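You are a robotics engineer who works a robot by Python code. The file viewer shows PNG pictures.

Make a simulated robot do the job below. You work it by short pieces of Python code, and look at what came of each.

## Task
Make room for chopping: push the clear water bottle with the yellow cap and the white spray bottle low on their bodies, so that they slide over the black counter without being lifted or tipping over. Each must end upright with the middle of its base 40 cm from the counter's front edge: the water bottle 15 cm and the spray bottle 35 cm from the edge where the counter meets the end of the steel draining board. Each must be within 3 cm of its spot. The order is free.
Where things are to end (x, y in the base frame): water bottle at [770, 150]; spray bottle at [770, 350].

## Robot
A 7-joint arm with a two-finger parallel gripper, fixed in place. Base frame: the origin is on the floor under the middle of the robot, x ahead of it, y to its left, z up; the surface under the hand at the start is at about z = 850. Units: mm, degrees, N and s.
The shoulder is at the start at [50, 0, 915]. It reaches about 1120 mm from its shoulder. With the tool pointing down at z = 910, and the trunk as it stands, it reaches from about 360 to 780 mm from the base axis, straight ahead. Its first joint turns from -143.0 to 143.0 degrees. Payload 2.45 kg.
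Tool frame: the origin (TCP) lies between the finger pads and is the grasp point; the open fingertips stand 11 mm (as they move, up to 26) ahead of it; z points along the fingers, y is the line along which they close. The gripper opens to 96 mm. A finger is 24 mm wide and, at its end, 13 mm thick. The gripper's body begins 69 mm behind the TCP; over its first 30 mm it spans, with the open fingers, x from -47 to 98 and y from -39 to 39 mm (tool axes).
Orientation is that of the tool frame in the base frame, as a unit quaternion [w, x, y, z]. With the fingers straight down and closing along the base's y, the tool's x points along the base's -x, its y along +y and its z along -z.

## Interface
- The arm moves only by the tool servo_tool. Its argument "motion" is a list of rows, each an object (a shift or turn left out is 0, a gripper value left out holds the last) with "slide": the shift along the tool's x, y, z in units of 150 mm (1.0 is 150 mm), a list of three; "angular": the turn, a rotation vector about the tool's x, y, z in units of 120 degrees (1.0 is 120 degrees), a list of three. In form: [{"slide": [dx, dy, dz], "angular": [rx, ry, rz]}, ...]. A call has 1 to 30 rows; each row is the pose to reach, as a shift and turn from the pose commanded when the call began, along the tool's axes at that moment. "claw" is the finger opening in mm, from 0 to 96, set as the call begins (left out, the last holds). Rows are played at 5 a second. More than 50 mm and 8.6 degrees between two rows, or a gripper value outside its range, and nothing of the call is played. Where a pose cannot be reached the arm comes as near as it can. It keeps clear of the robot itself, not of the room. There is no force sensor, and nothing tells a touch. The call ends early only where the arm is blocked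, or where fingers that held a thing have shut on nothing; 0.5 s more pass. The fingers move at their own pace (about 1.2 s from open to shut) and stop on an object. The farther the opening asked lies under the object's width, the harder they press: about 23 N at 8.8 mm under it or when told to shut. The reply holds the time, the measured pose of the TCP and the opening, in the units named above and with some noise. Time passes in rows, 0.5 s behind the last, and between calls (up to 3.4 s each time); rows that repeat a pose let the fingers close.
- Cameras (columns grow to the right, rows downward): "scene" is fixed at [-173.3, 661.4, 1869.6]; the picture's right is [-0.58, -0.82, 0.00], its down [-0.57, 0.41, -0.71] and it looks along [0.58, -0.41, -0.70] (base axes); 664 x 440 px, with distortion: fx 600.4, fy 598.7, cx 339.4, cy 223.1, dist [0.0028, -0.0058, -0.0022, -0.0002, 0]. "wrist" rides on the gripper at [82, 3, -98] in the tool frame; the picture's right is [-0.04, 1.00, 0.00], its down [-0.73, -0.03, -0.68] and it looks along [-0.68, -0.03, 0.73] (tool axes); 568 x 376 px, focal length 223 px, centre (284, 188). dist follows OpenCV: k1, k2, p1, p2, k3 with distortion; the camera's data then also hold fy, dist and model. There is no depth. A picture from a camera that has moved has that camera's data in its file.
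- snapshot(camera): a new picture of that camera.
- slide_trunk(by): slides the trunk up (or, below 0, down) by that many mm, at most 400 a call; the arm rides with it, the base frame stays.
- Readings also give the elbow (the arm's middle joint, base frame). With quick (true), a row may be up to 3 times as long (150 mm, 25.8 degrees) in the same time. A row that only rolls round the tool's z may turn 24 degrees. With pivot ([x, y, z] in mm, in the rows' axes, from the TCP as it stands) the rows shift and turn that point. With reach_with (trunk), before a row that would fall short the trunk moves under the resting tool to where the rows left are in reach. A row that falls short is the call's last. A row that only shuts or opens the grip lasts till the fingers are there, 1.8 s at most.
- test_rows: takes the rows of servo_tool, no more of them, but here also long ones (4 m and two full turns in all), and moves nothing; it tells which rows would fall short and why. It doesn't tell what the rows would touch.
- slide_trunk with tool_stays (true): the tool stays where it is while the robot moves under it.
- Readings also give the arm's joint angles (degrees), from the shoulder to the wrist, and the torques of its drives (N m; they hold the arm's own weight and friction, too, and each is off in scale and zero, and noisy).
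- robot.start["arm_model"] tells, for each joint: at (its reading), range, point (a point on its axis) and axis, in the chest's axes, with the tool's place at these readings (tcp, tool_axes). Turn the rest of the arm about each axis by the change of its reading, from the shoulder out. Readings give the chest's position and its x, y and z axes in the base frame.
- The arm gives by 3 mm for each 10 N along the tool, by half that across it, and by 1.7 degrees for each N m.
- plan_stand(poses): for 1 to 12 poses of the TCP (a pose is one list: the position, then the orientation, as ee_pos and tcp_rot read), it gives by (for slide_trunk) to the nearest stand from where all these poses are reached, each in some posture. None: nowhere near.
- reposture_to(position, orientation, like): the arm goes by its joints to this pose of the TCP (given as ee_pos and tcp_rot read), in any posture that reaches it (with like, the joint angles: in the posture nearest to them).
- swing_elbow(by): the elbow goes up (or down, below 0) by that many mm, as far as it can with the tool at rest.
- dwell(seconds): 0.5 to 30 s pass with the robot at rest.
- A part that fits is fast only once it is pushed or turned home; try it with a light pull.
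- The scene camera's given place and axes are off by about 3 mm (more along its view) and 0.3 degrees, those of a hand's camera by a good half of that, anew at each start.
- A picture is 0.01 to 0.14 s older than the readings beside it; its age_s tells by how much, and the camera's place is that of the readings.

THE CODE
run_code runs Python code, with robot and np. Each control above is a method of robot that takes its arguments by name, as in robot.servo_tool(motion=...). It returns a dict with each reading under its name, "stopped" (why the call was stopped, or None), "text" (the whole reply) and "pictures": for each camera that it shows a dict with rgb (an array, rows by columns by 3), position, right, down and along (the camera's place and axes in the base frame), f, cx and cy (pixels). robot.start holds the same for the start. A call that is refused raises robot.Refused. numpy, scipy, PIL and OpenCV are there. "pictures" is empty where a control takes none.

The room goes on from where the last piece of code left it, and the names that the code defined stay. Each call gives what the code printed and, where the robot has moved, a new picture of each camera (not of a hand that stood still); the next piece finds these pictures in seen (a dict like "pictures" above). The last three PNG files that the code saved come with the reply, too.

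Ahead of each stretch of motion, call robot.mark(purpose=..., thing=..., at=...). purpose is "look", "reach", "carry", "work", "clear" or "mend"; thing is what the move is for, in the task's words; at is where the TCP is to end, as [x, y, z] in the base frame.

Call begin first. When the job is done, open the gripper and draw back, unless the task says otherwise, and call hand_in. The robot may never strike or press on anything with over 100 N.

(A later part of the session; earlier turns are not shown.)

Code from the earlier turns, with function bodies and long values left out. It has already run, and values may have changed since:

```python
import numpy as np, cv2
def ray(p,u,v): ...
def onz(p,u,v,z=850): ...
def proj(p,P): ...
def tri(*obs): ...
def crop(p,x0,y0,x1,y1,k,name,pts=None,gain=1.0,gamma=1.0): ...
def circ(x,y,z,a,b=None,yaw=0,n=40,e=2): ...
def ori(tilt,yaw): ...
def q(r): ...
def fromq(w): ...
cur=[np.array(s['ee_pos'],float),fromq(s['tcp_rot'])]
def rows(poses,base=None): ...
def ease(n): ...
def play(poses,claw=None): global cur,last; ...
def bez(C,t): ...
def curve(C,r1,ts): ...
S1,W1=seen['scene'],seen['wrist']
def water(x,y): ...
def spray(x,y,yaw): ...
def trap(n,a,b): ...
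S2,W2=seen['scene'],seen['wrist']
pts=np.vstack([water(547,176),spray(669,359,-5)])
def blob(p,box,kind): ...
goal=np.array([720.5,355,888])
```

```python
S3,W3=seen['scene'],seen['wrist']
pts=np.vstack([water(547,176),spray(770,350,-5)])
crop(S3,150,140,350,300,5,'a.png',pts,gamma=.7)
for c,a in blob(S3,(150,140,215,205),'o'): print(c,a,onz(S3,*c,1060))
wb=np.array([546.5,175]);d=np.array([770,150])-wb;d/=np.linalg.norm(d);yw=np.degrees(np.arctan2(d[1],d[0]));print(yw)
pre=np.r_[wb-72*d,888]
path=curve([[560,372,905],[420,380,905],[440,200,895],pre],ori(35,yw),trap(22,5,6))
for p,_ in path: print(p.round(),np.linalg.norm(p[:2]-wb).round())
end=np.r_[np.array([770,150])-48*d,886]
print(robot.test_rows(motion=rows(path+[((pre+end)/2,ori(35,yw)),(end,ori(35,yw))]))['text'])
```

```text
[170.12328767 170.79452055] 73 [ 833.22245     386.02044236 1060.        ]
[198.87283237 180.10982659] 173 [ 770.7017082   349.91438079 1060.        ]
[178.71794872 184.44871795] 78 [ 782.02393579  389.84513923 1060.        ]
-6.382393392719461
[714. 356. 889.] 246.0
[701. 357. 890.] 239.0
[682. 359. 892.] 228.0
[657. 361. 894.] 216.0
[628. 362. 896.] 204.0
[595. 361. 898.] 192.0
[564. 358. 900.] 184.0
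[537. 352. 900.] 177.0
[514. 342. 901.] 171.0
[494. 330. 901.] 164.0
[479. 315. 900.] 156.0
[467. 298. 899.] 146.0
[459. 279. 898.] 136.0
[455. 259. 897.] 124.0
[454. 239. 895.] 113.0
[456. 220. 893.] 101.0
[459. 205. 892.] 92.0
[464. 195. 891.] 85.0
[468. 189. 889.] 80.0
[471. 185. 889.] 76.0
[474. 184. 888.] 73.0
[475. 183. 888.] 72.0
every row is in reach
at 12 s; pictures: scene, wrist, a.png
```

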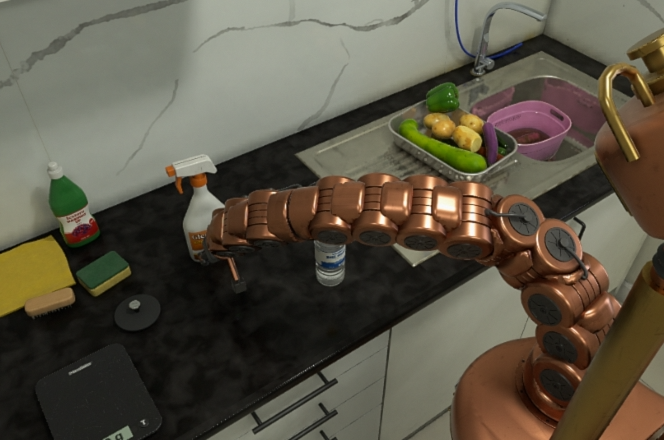

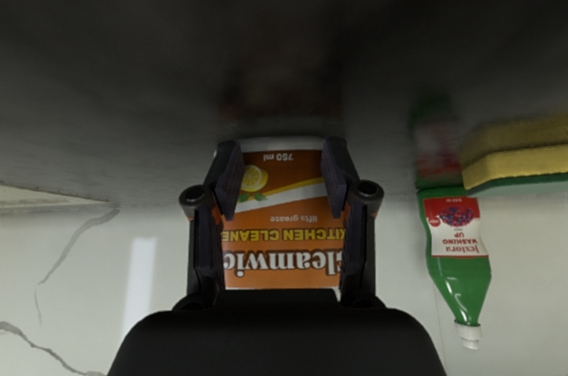

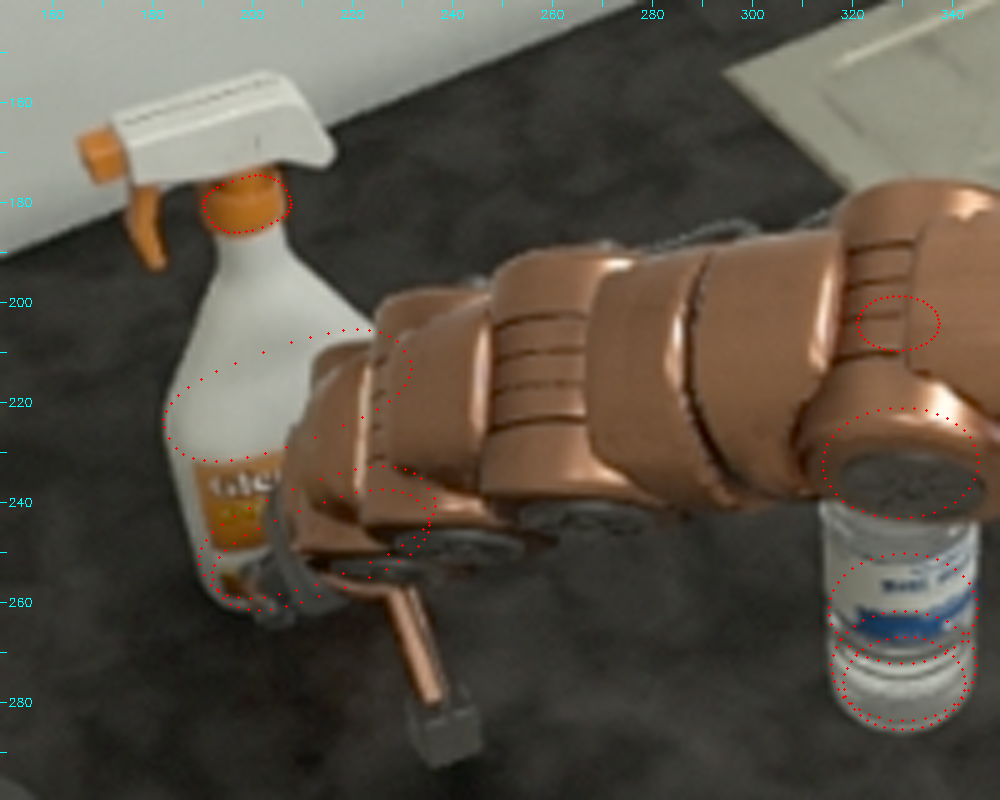

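```python
robot.mark(purpose='reach',thing='clear water bottle with the yellow cap',at=pre.tolist())
r=play(path,claw=30)
```

```text
None time_s: 16.2
ee_pos: [475.9, 182.8, 886.7]
tcp_rot: [0.302, 0.051, 0.952, -0.016]
grip_width: 29.5
joint angles: [-37.7, 7.6, -16.4, 36.4, 5.2, -3.3, 57.4]
joint torques: [-0.01, -16.45, -0.2, -1.22, 0.24, -0.54, 0.01]
elbow: [218.1, 238.0, 1289.6]
joints allow a turn about the tool's z of: [220.0, -310.0]
trunk travel left (down, up): [-575.0, 65.0]
chest position: [0.9, 0.3, 999.7]
chest axes: [[1.0, 0.0, 0.0], [0.0, 1.0, -0.0002], [0.0, 0.0002, 1.0]]
at 16 s; pictures: scene, wrist
```

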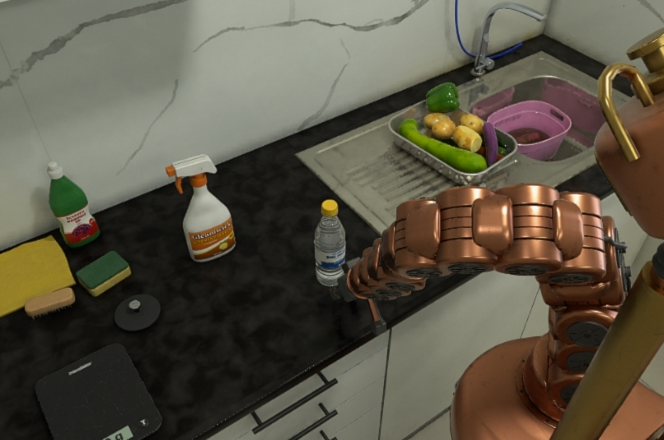

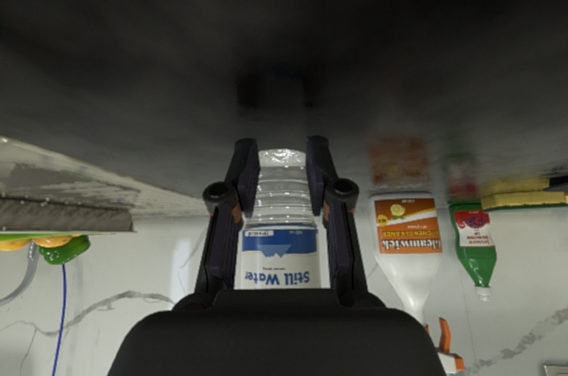

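```python
S4,W4=seen['scene'],seen['wrist']
pts=np.vstack([water(546.5,175),spray(770,350,-5)])
crop(W4,180,110,480,376,4,'b.png',pts,gamma=.7)
crop(S4,150,140,390,320,5,'a.png',pts,gamma=.7)
print([(c,a,onz(S4,*c,1061)) for c,a in blob(S4,(300,190,350,230),'y')])
```

```text
[(array([329.12156863, 207.60392157]), np.int32(255), array([ 545.11407986,  177.58204929, 1061.        ]))]
at 16 s; pictures: b.png, a.png
```

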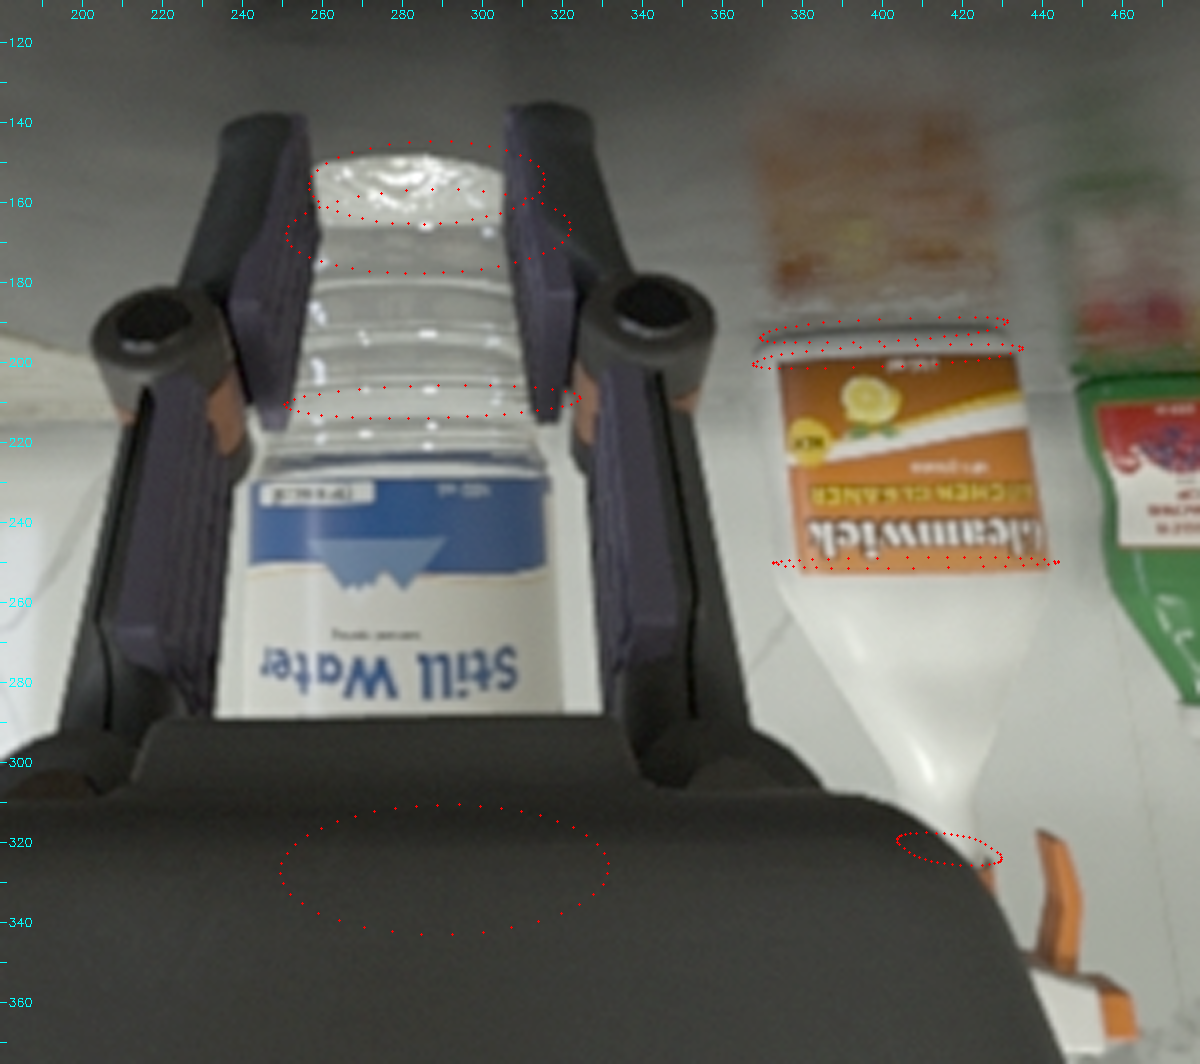

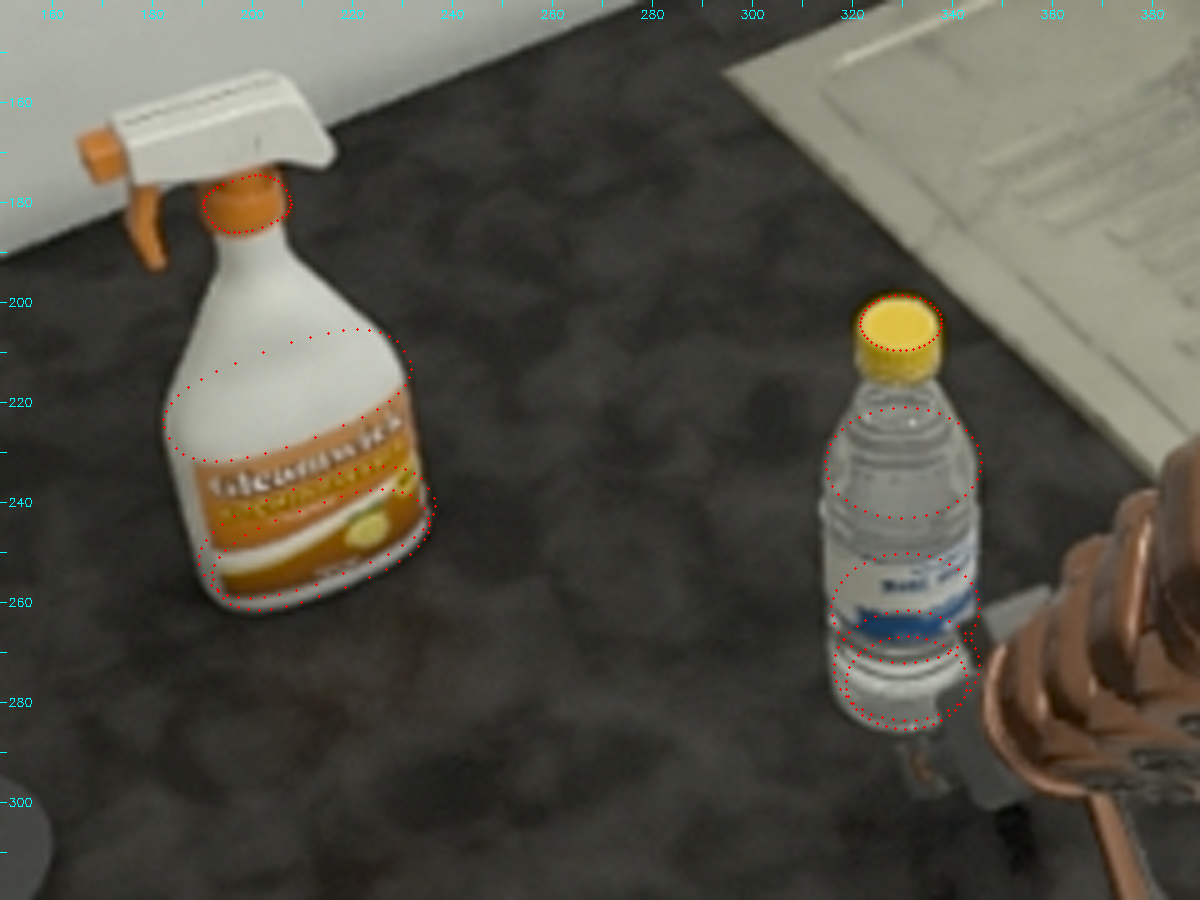

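```python
wb=np.array([546,171.5]);d=np.array([770,149])-wb;d/=np.linalg.norm(d);yw=np.degrees(np.arctan2(d[1],d[0]));print(yw)
L=lambda t,z=887: np.r_[wb+t*d,z]
ts=trap(22,7,3)
off=cur[0]-L(-72)
path=[]
for t in ts:
    sdist=t*140
    w=np.clip(1-sdist/17,0,1)
    path.append((L(-72+sdist)+off*w,ori(35,yw+(-6.38-yw)*w)))
robot.mark(purpose='work',thing='clear water bottle with the yellow cap',at=[721,154,887])
r=play(path)
```

```text
-5.735917237292833
None time_s: 21.0
ee_pos: [614.2, 164.5, 888.1]
tcp_rot: [0.302, 0.047, 0.952, -0.015]
grip_width: 30.1
joint angles: [-16.8, 11.0, -14.6, 29.3, -2.8, -0.1, 48.0]
joint torques: [0.61, -18.14, 1.8, -1.33, 0.0, -0.21, -0.03]
elbow: [340.4, 192.5, 1279.5]
joints allow a turn about the tool's z of: [250.0, -330.0]
trunk travel left (down, up): [-575.0, 65.0]
chest position: [0.9, 0.3, 999.7]
chest axes: [[1.0, 0.0001, 0.0], [-0.0001, 1.0, -0.0002], [0.0, 0.0002, 1.0]]
at 21 s; pictures: scene, wrist
```

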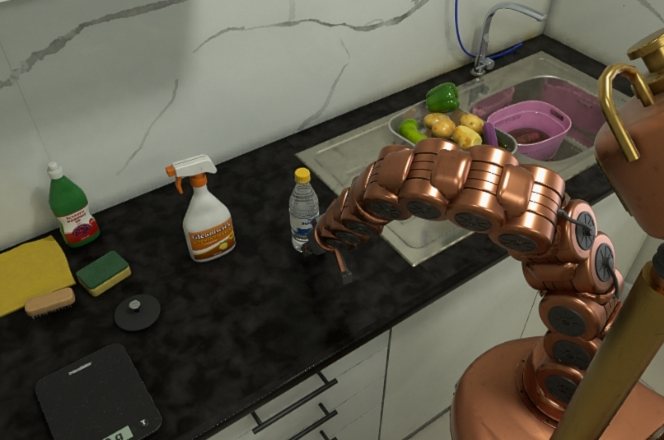

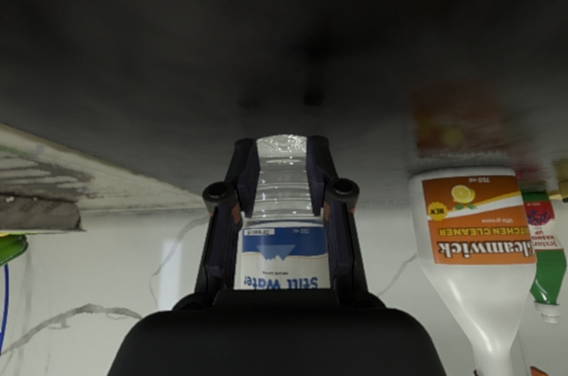

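```python
S5,W5=seen['scene'],seen['wrist']
b=blob(S5,(280,155,325,195),'y');P=onz(S5,*b[0][0],1061);print(b,P)
crop(S5,240,150,380,290,6,'a.png',water(P[0]+1,P[1]),gamma=.7)
```

```text
[(array([302.2079646 , 175.18141593]), np.int32(226))] [ 659.49923656  166.98354797 1061.        ]
at 21 s; pictures: a.png
```

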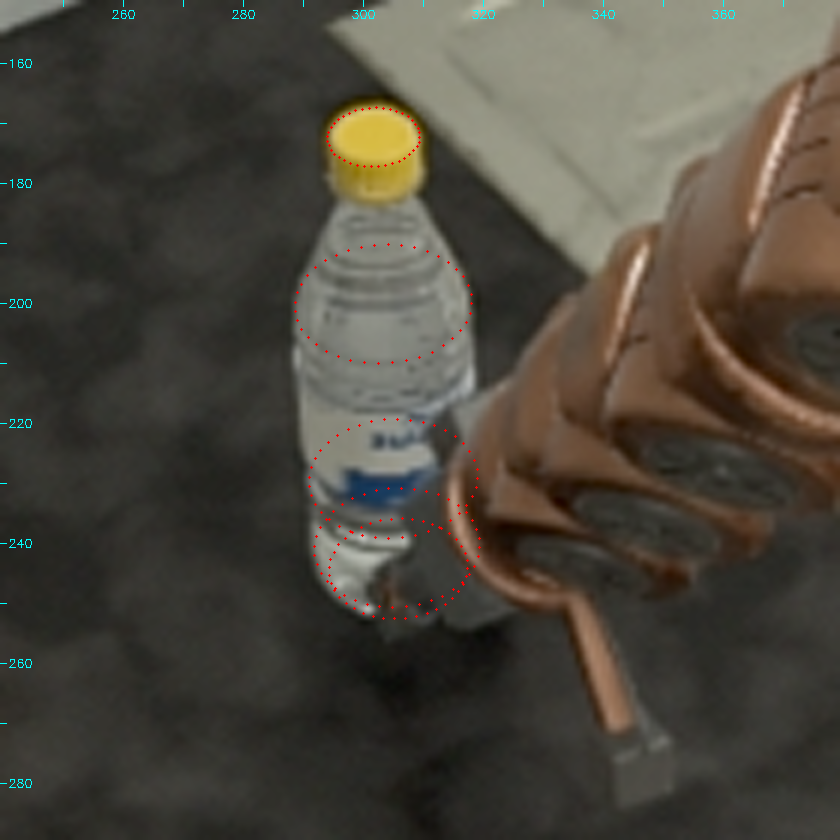

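```python
goal=np.array([723,152,887])
robot.mark(purpose='work',thing='clear water bottle with the yellow cap',at=goal.tolist())
r=play(curve([goal],ori(35,-6.3),trap(16,3,4)))
S6=r['pictures']['scene']
b=blob(S6,(260,130,300,170),'y');print([(c,a,onz(S6,*c,1061)) for c,a in b])
```

```text
None time_s: 24.7
ee_pos: [725.2, 152.8, 887.5]
tcp_rot: [0.3, 0.052, 0.952, -0.017]
grip_width: 29.8
joint angles: [-7.9, 15.2, -11.4, 22.2, -15.2, 4.6, 48.9]
joint torques: [0.48, -22.74, 2.25, -2.93, -0.14, -0.52, 0.05]
elbow: [422.2, 152.1, 1263.3]
joints allow a turn about the tool's z of: [150.0, -250.0]
trunk travel left (down, up): [-575.0, 65.0]
chest position: [-0.6, -0.3, 1001.1]
chest axes: [[1.0, 0.0, 0.0], [0.0, 1.0, -0.0002], [0.0, 0.0002, 1.0]]
Traceback (most recent call last):
  File "code16", line 5, in <module>
    S6=r['pictures']['scene']
       ~~~~~~~~~~~~~^^^^^^^^^
KeyError: 'scene'
at 25 s; pictures: scene, wrist
```

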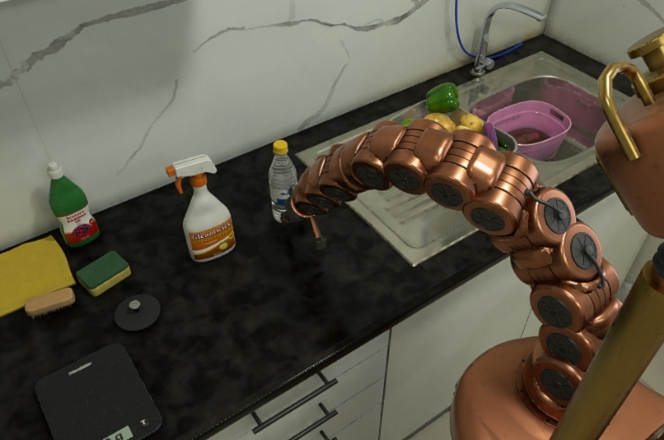

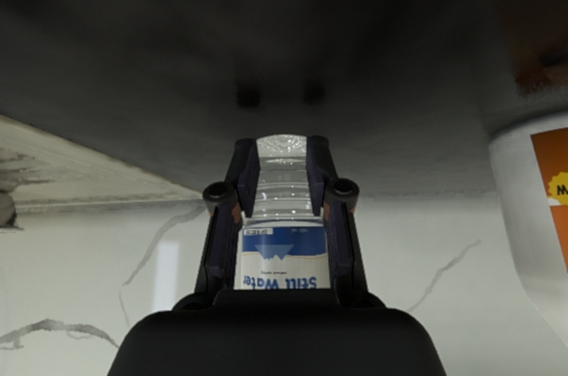

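```python
S6=seen['scene']
b=blob(S6,(260,130,300,170),'y');print([(c,a,onz(S6,*c,1061)) for c,a in b])
goal=[580,168,985]
path=curve([[660,159,889],[610,164,915],goal],ori(35,-6.3),ease(11))
print(robot.test_rows(motion=rows(path))['text'])
```

```text
[(array([280.165, 146.77 ]), np.int32(200), array([ 769.556555  ,  153.84534358, 1061.        ]))]
every row is in reach
at 25 s; pictures: scene, wrist
```

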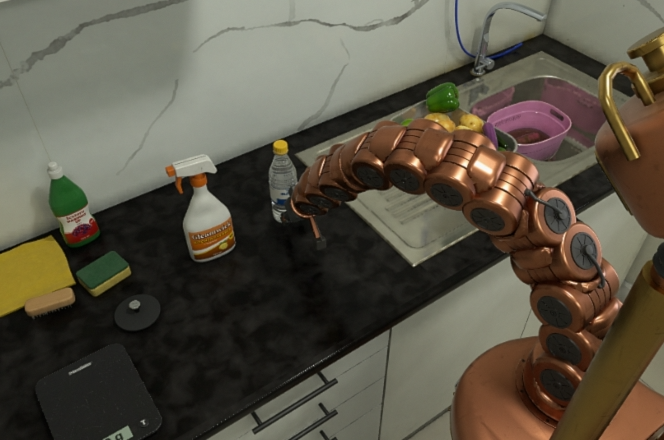

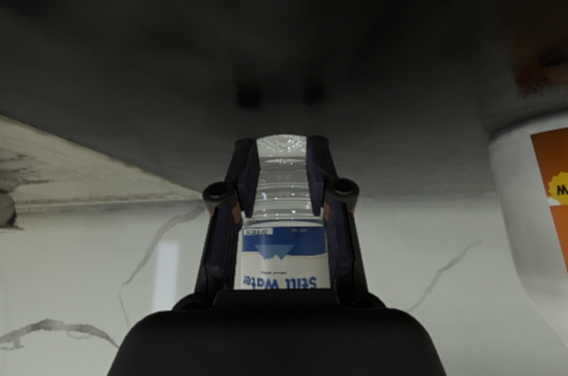

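```python
robot.mark(purpose='clear',thing='clear water bottle with the yellow cap',at=goal)
r=play(path,claw=96)
S7=robot.snapshot(camera='scene')['pictures']['scene'];W7=robot.snapshot(camera='wrist')['pictures']['wrist']
print([(onz(S7,*c,1061)) for c,a in blob(S7,(260,130,300,170),'y')])
print([(a,onz(S7,*c,1060)) for c,a in blob(S7,(150,140,215,205),'o')])
pts=np.vstack([water(770,150),spray(770,350,-5)])
crop(S7,150,125,330,275,6,'a.png',pts,gamma=.7)
crop(W7,200,60,568,330,3,'b.png',pts,gamma=.7)
```

```text
None time_s: 27.3
ee_pos: [579.0, 168.2, 985.5]
tcp_rot: [0.303, 0.051, 0.952, -0.016]
grip_width: 95.5
joint angles: [-21.6, 6.4, -10.3, 29.9, -10.9, 4.0, 49.9]
joint torques: [0.58, -17.54, 1.56, -3.11, -0.18, -0.94, -0.06]
elbow: [281.9, 167.0, 1361.8]
joints allow a turn about the tool's z of: [180.0, -260.0]
trunk travel left (down, up): [-575.0, 65.0]
chest position: [-0.6, -0.3, 1001.1]
chest axes: [[1.0, 0.0, 0.0001], [0.0, 1.0, -0.0001], [-0.0001, 0.0001, 1.0]]
[array([ 769.54548277,  153.75940944, 1061.        ])]
[(np.int32(75), array([ 833.01294137,  386.06080927, 1060.        ])), (np.int32(174), array([ 770.8292197 ,  350.05977308, 1060.        ])), (np.int32(80), array([ 781.90145378,  389.74668557, 1060.        ]))]
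at 27 s; pictures: scene, wrist, a.png, b.png
```

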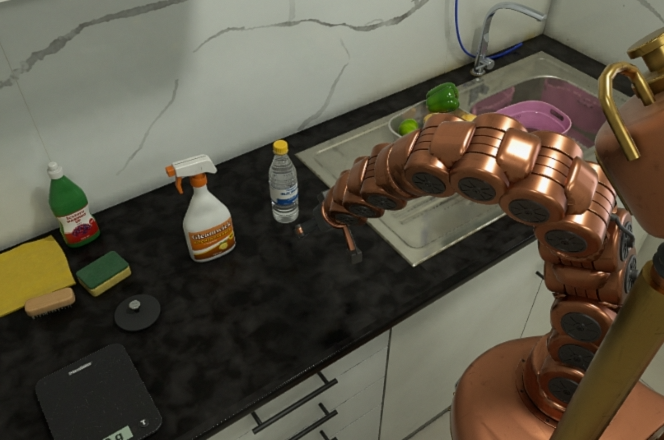

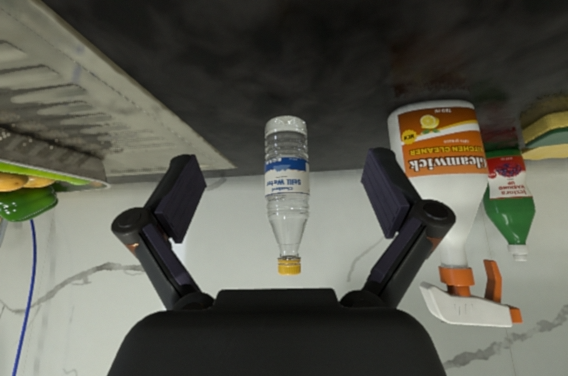

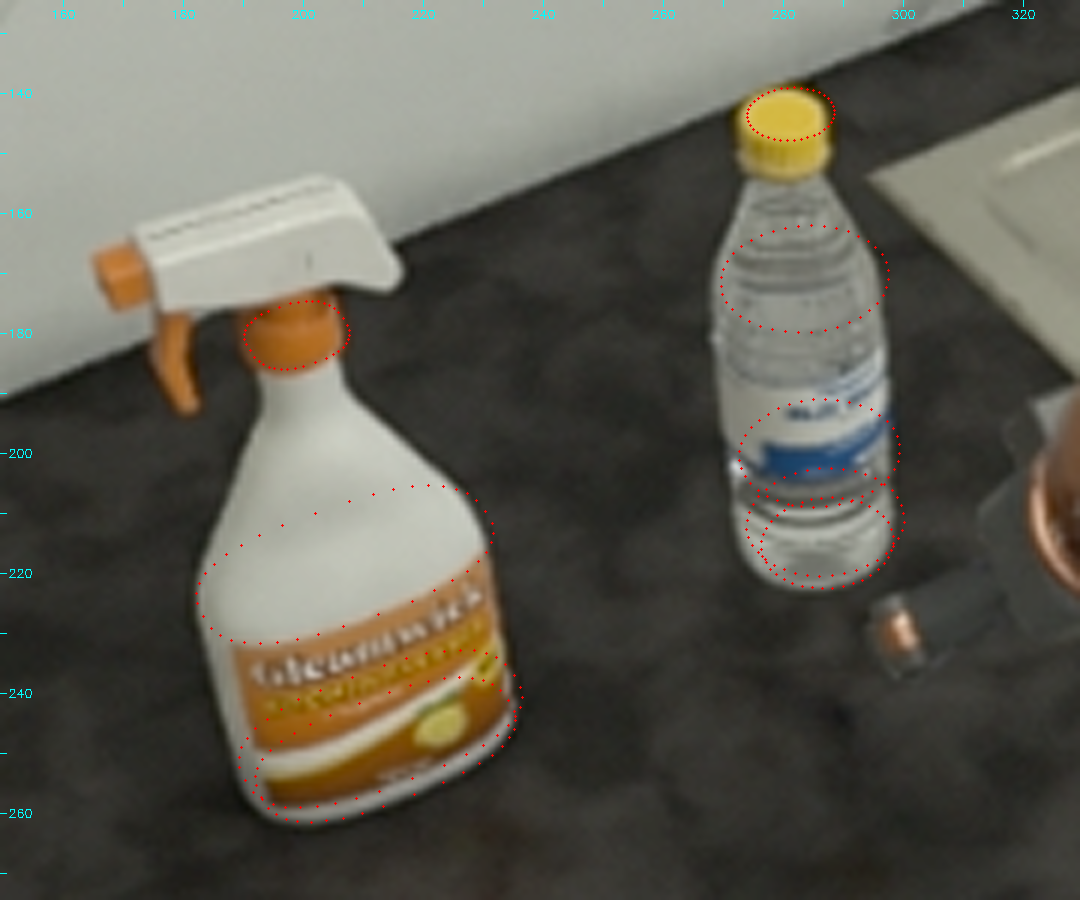

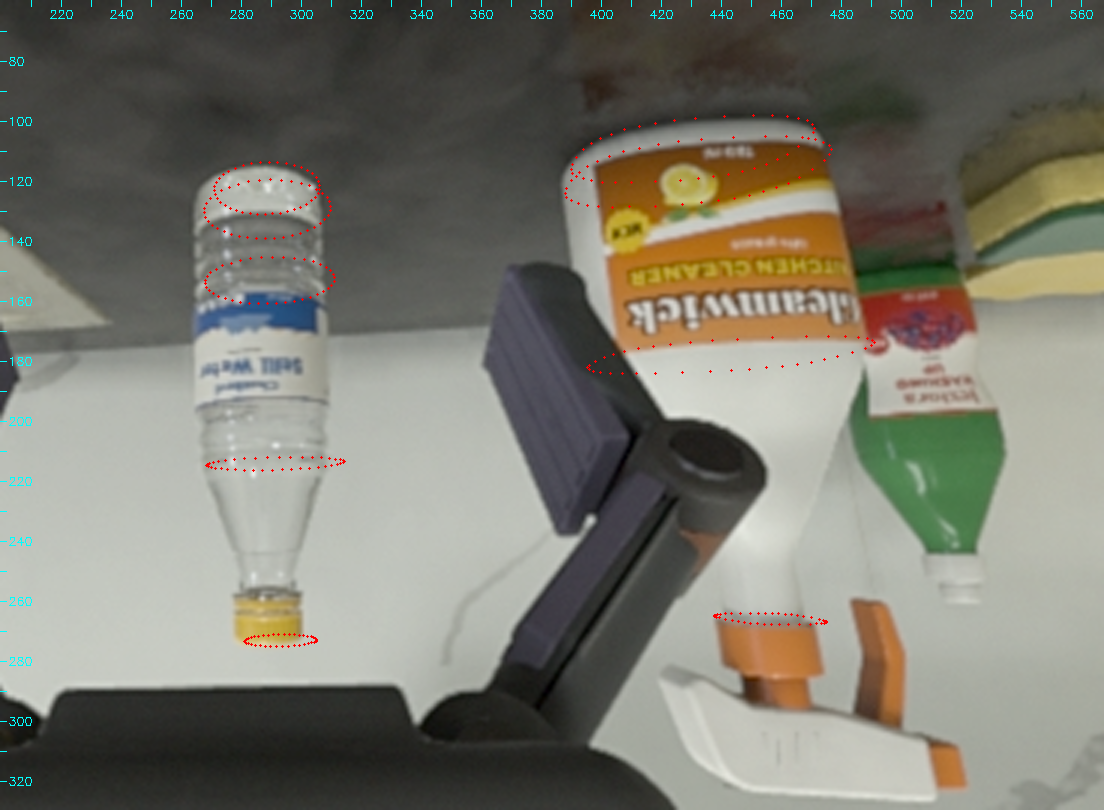

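Request:
hand_in()

```text
Handed in.
```

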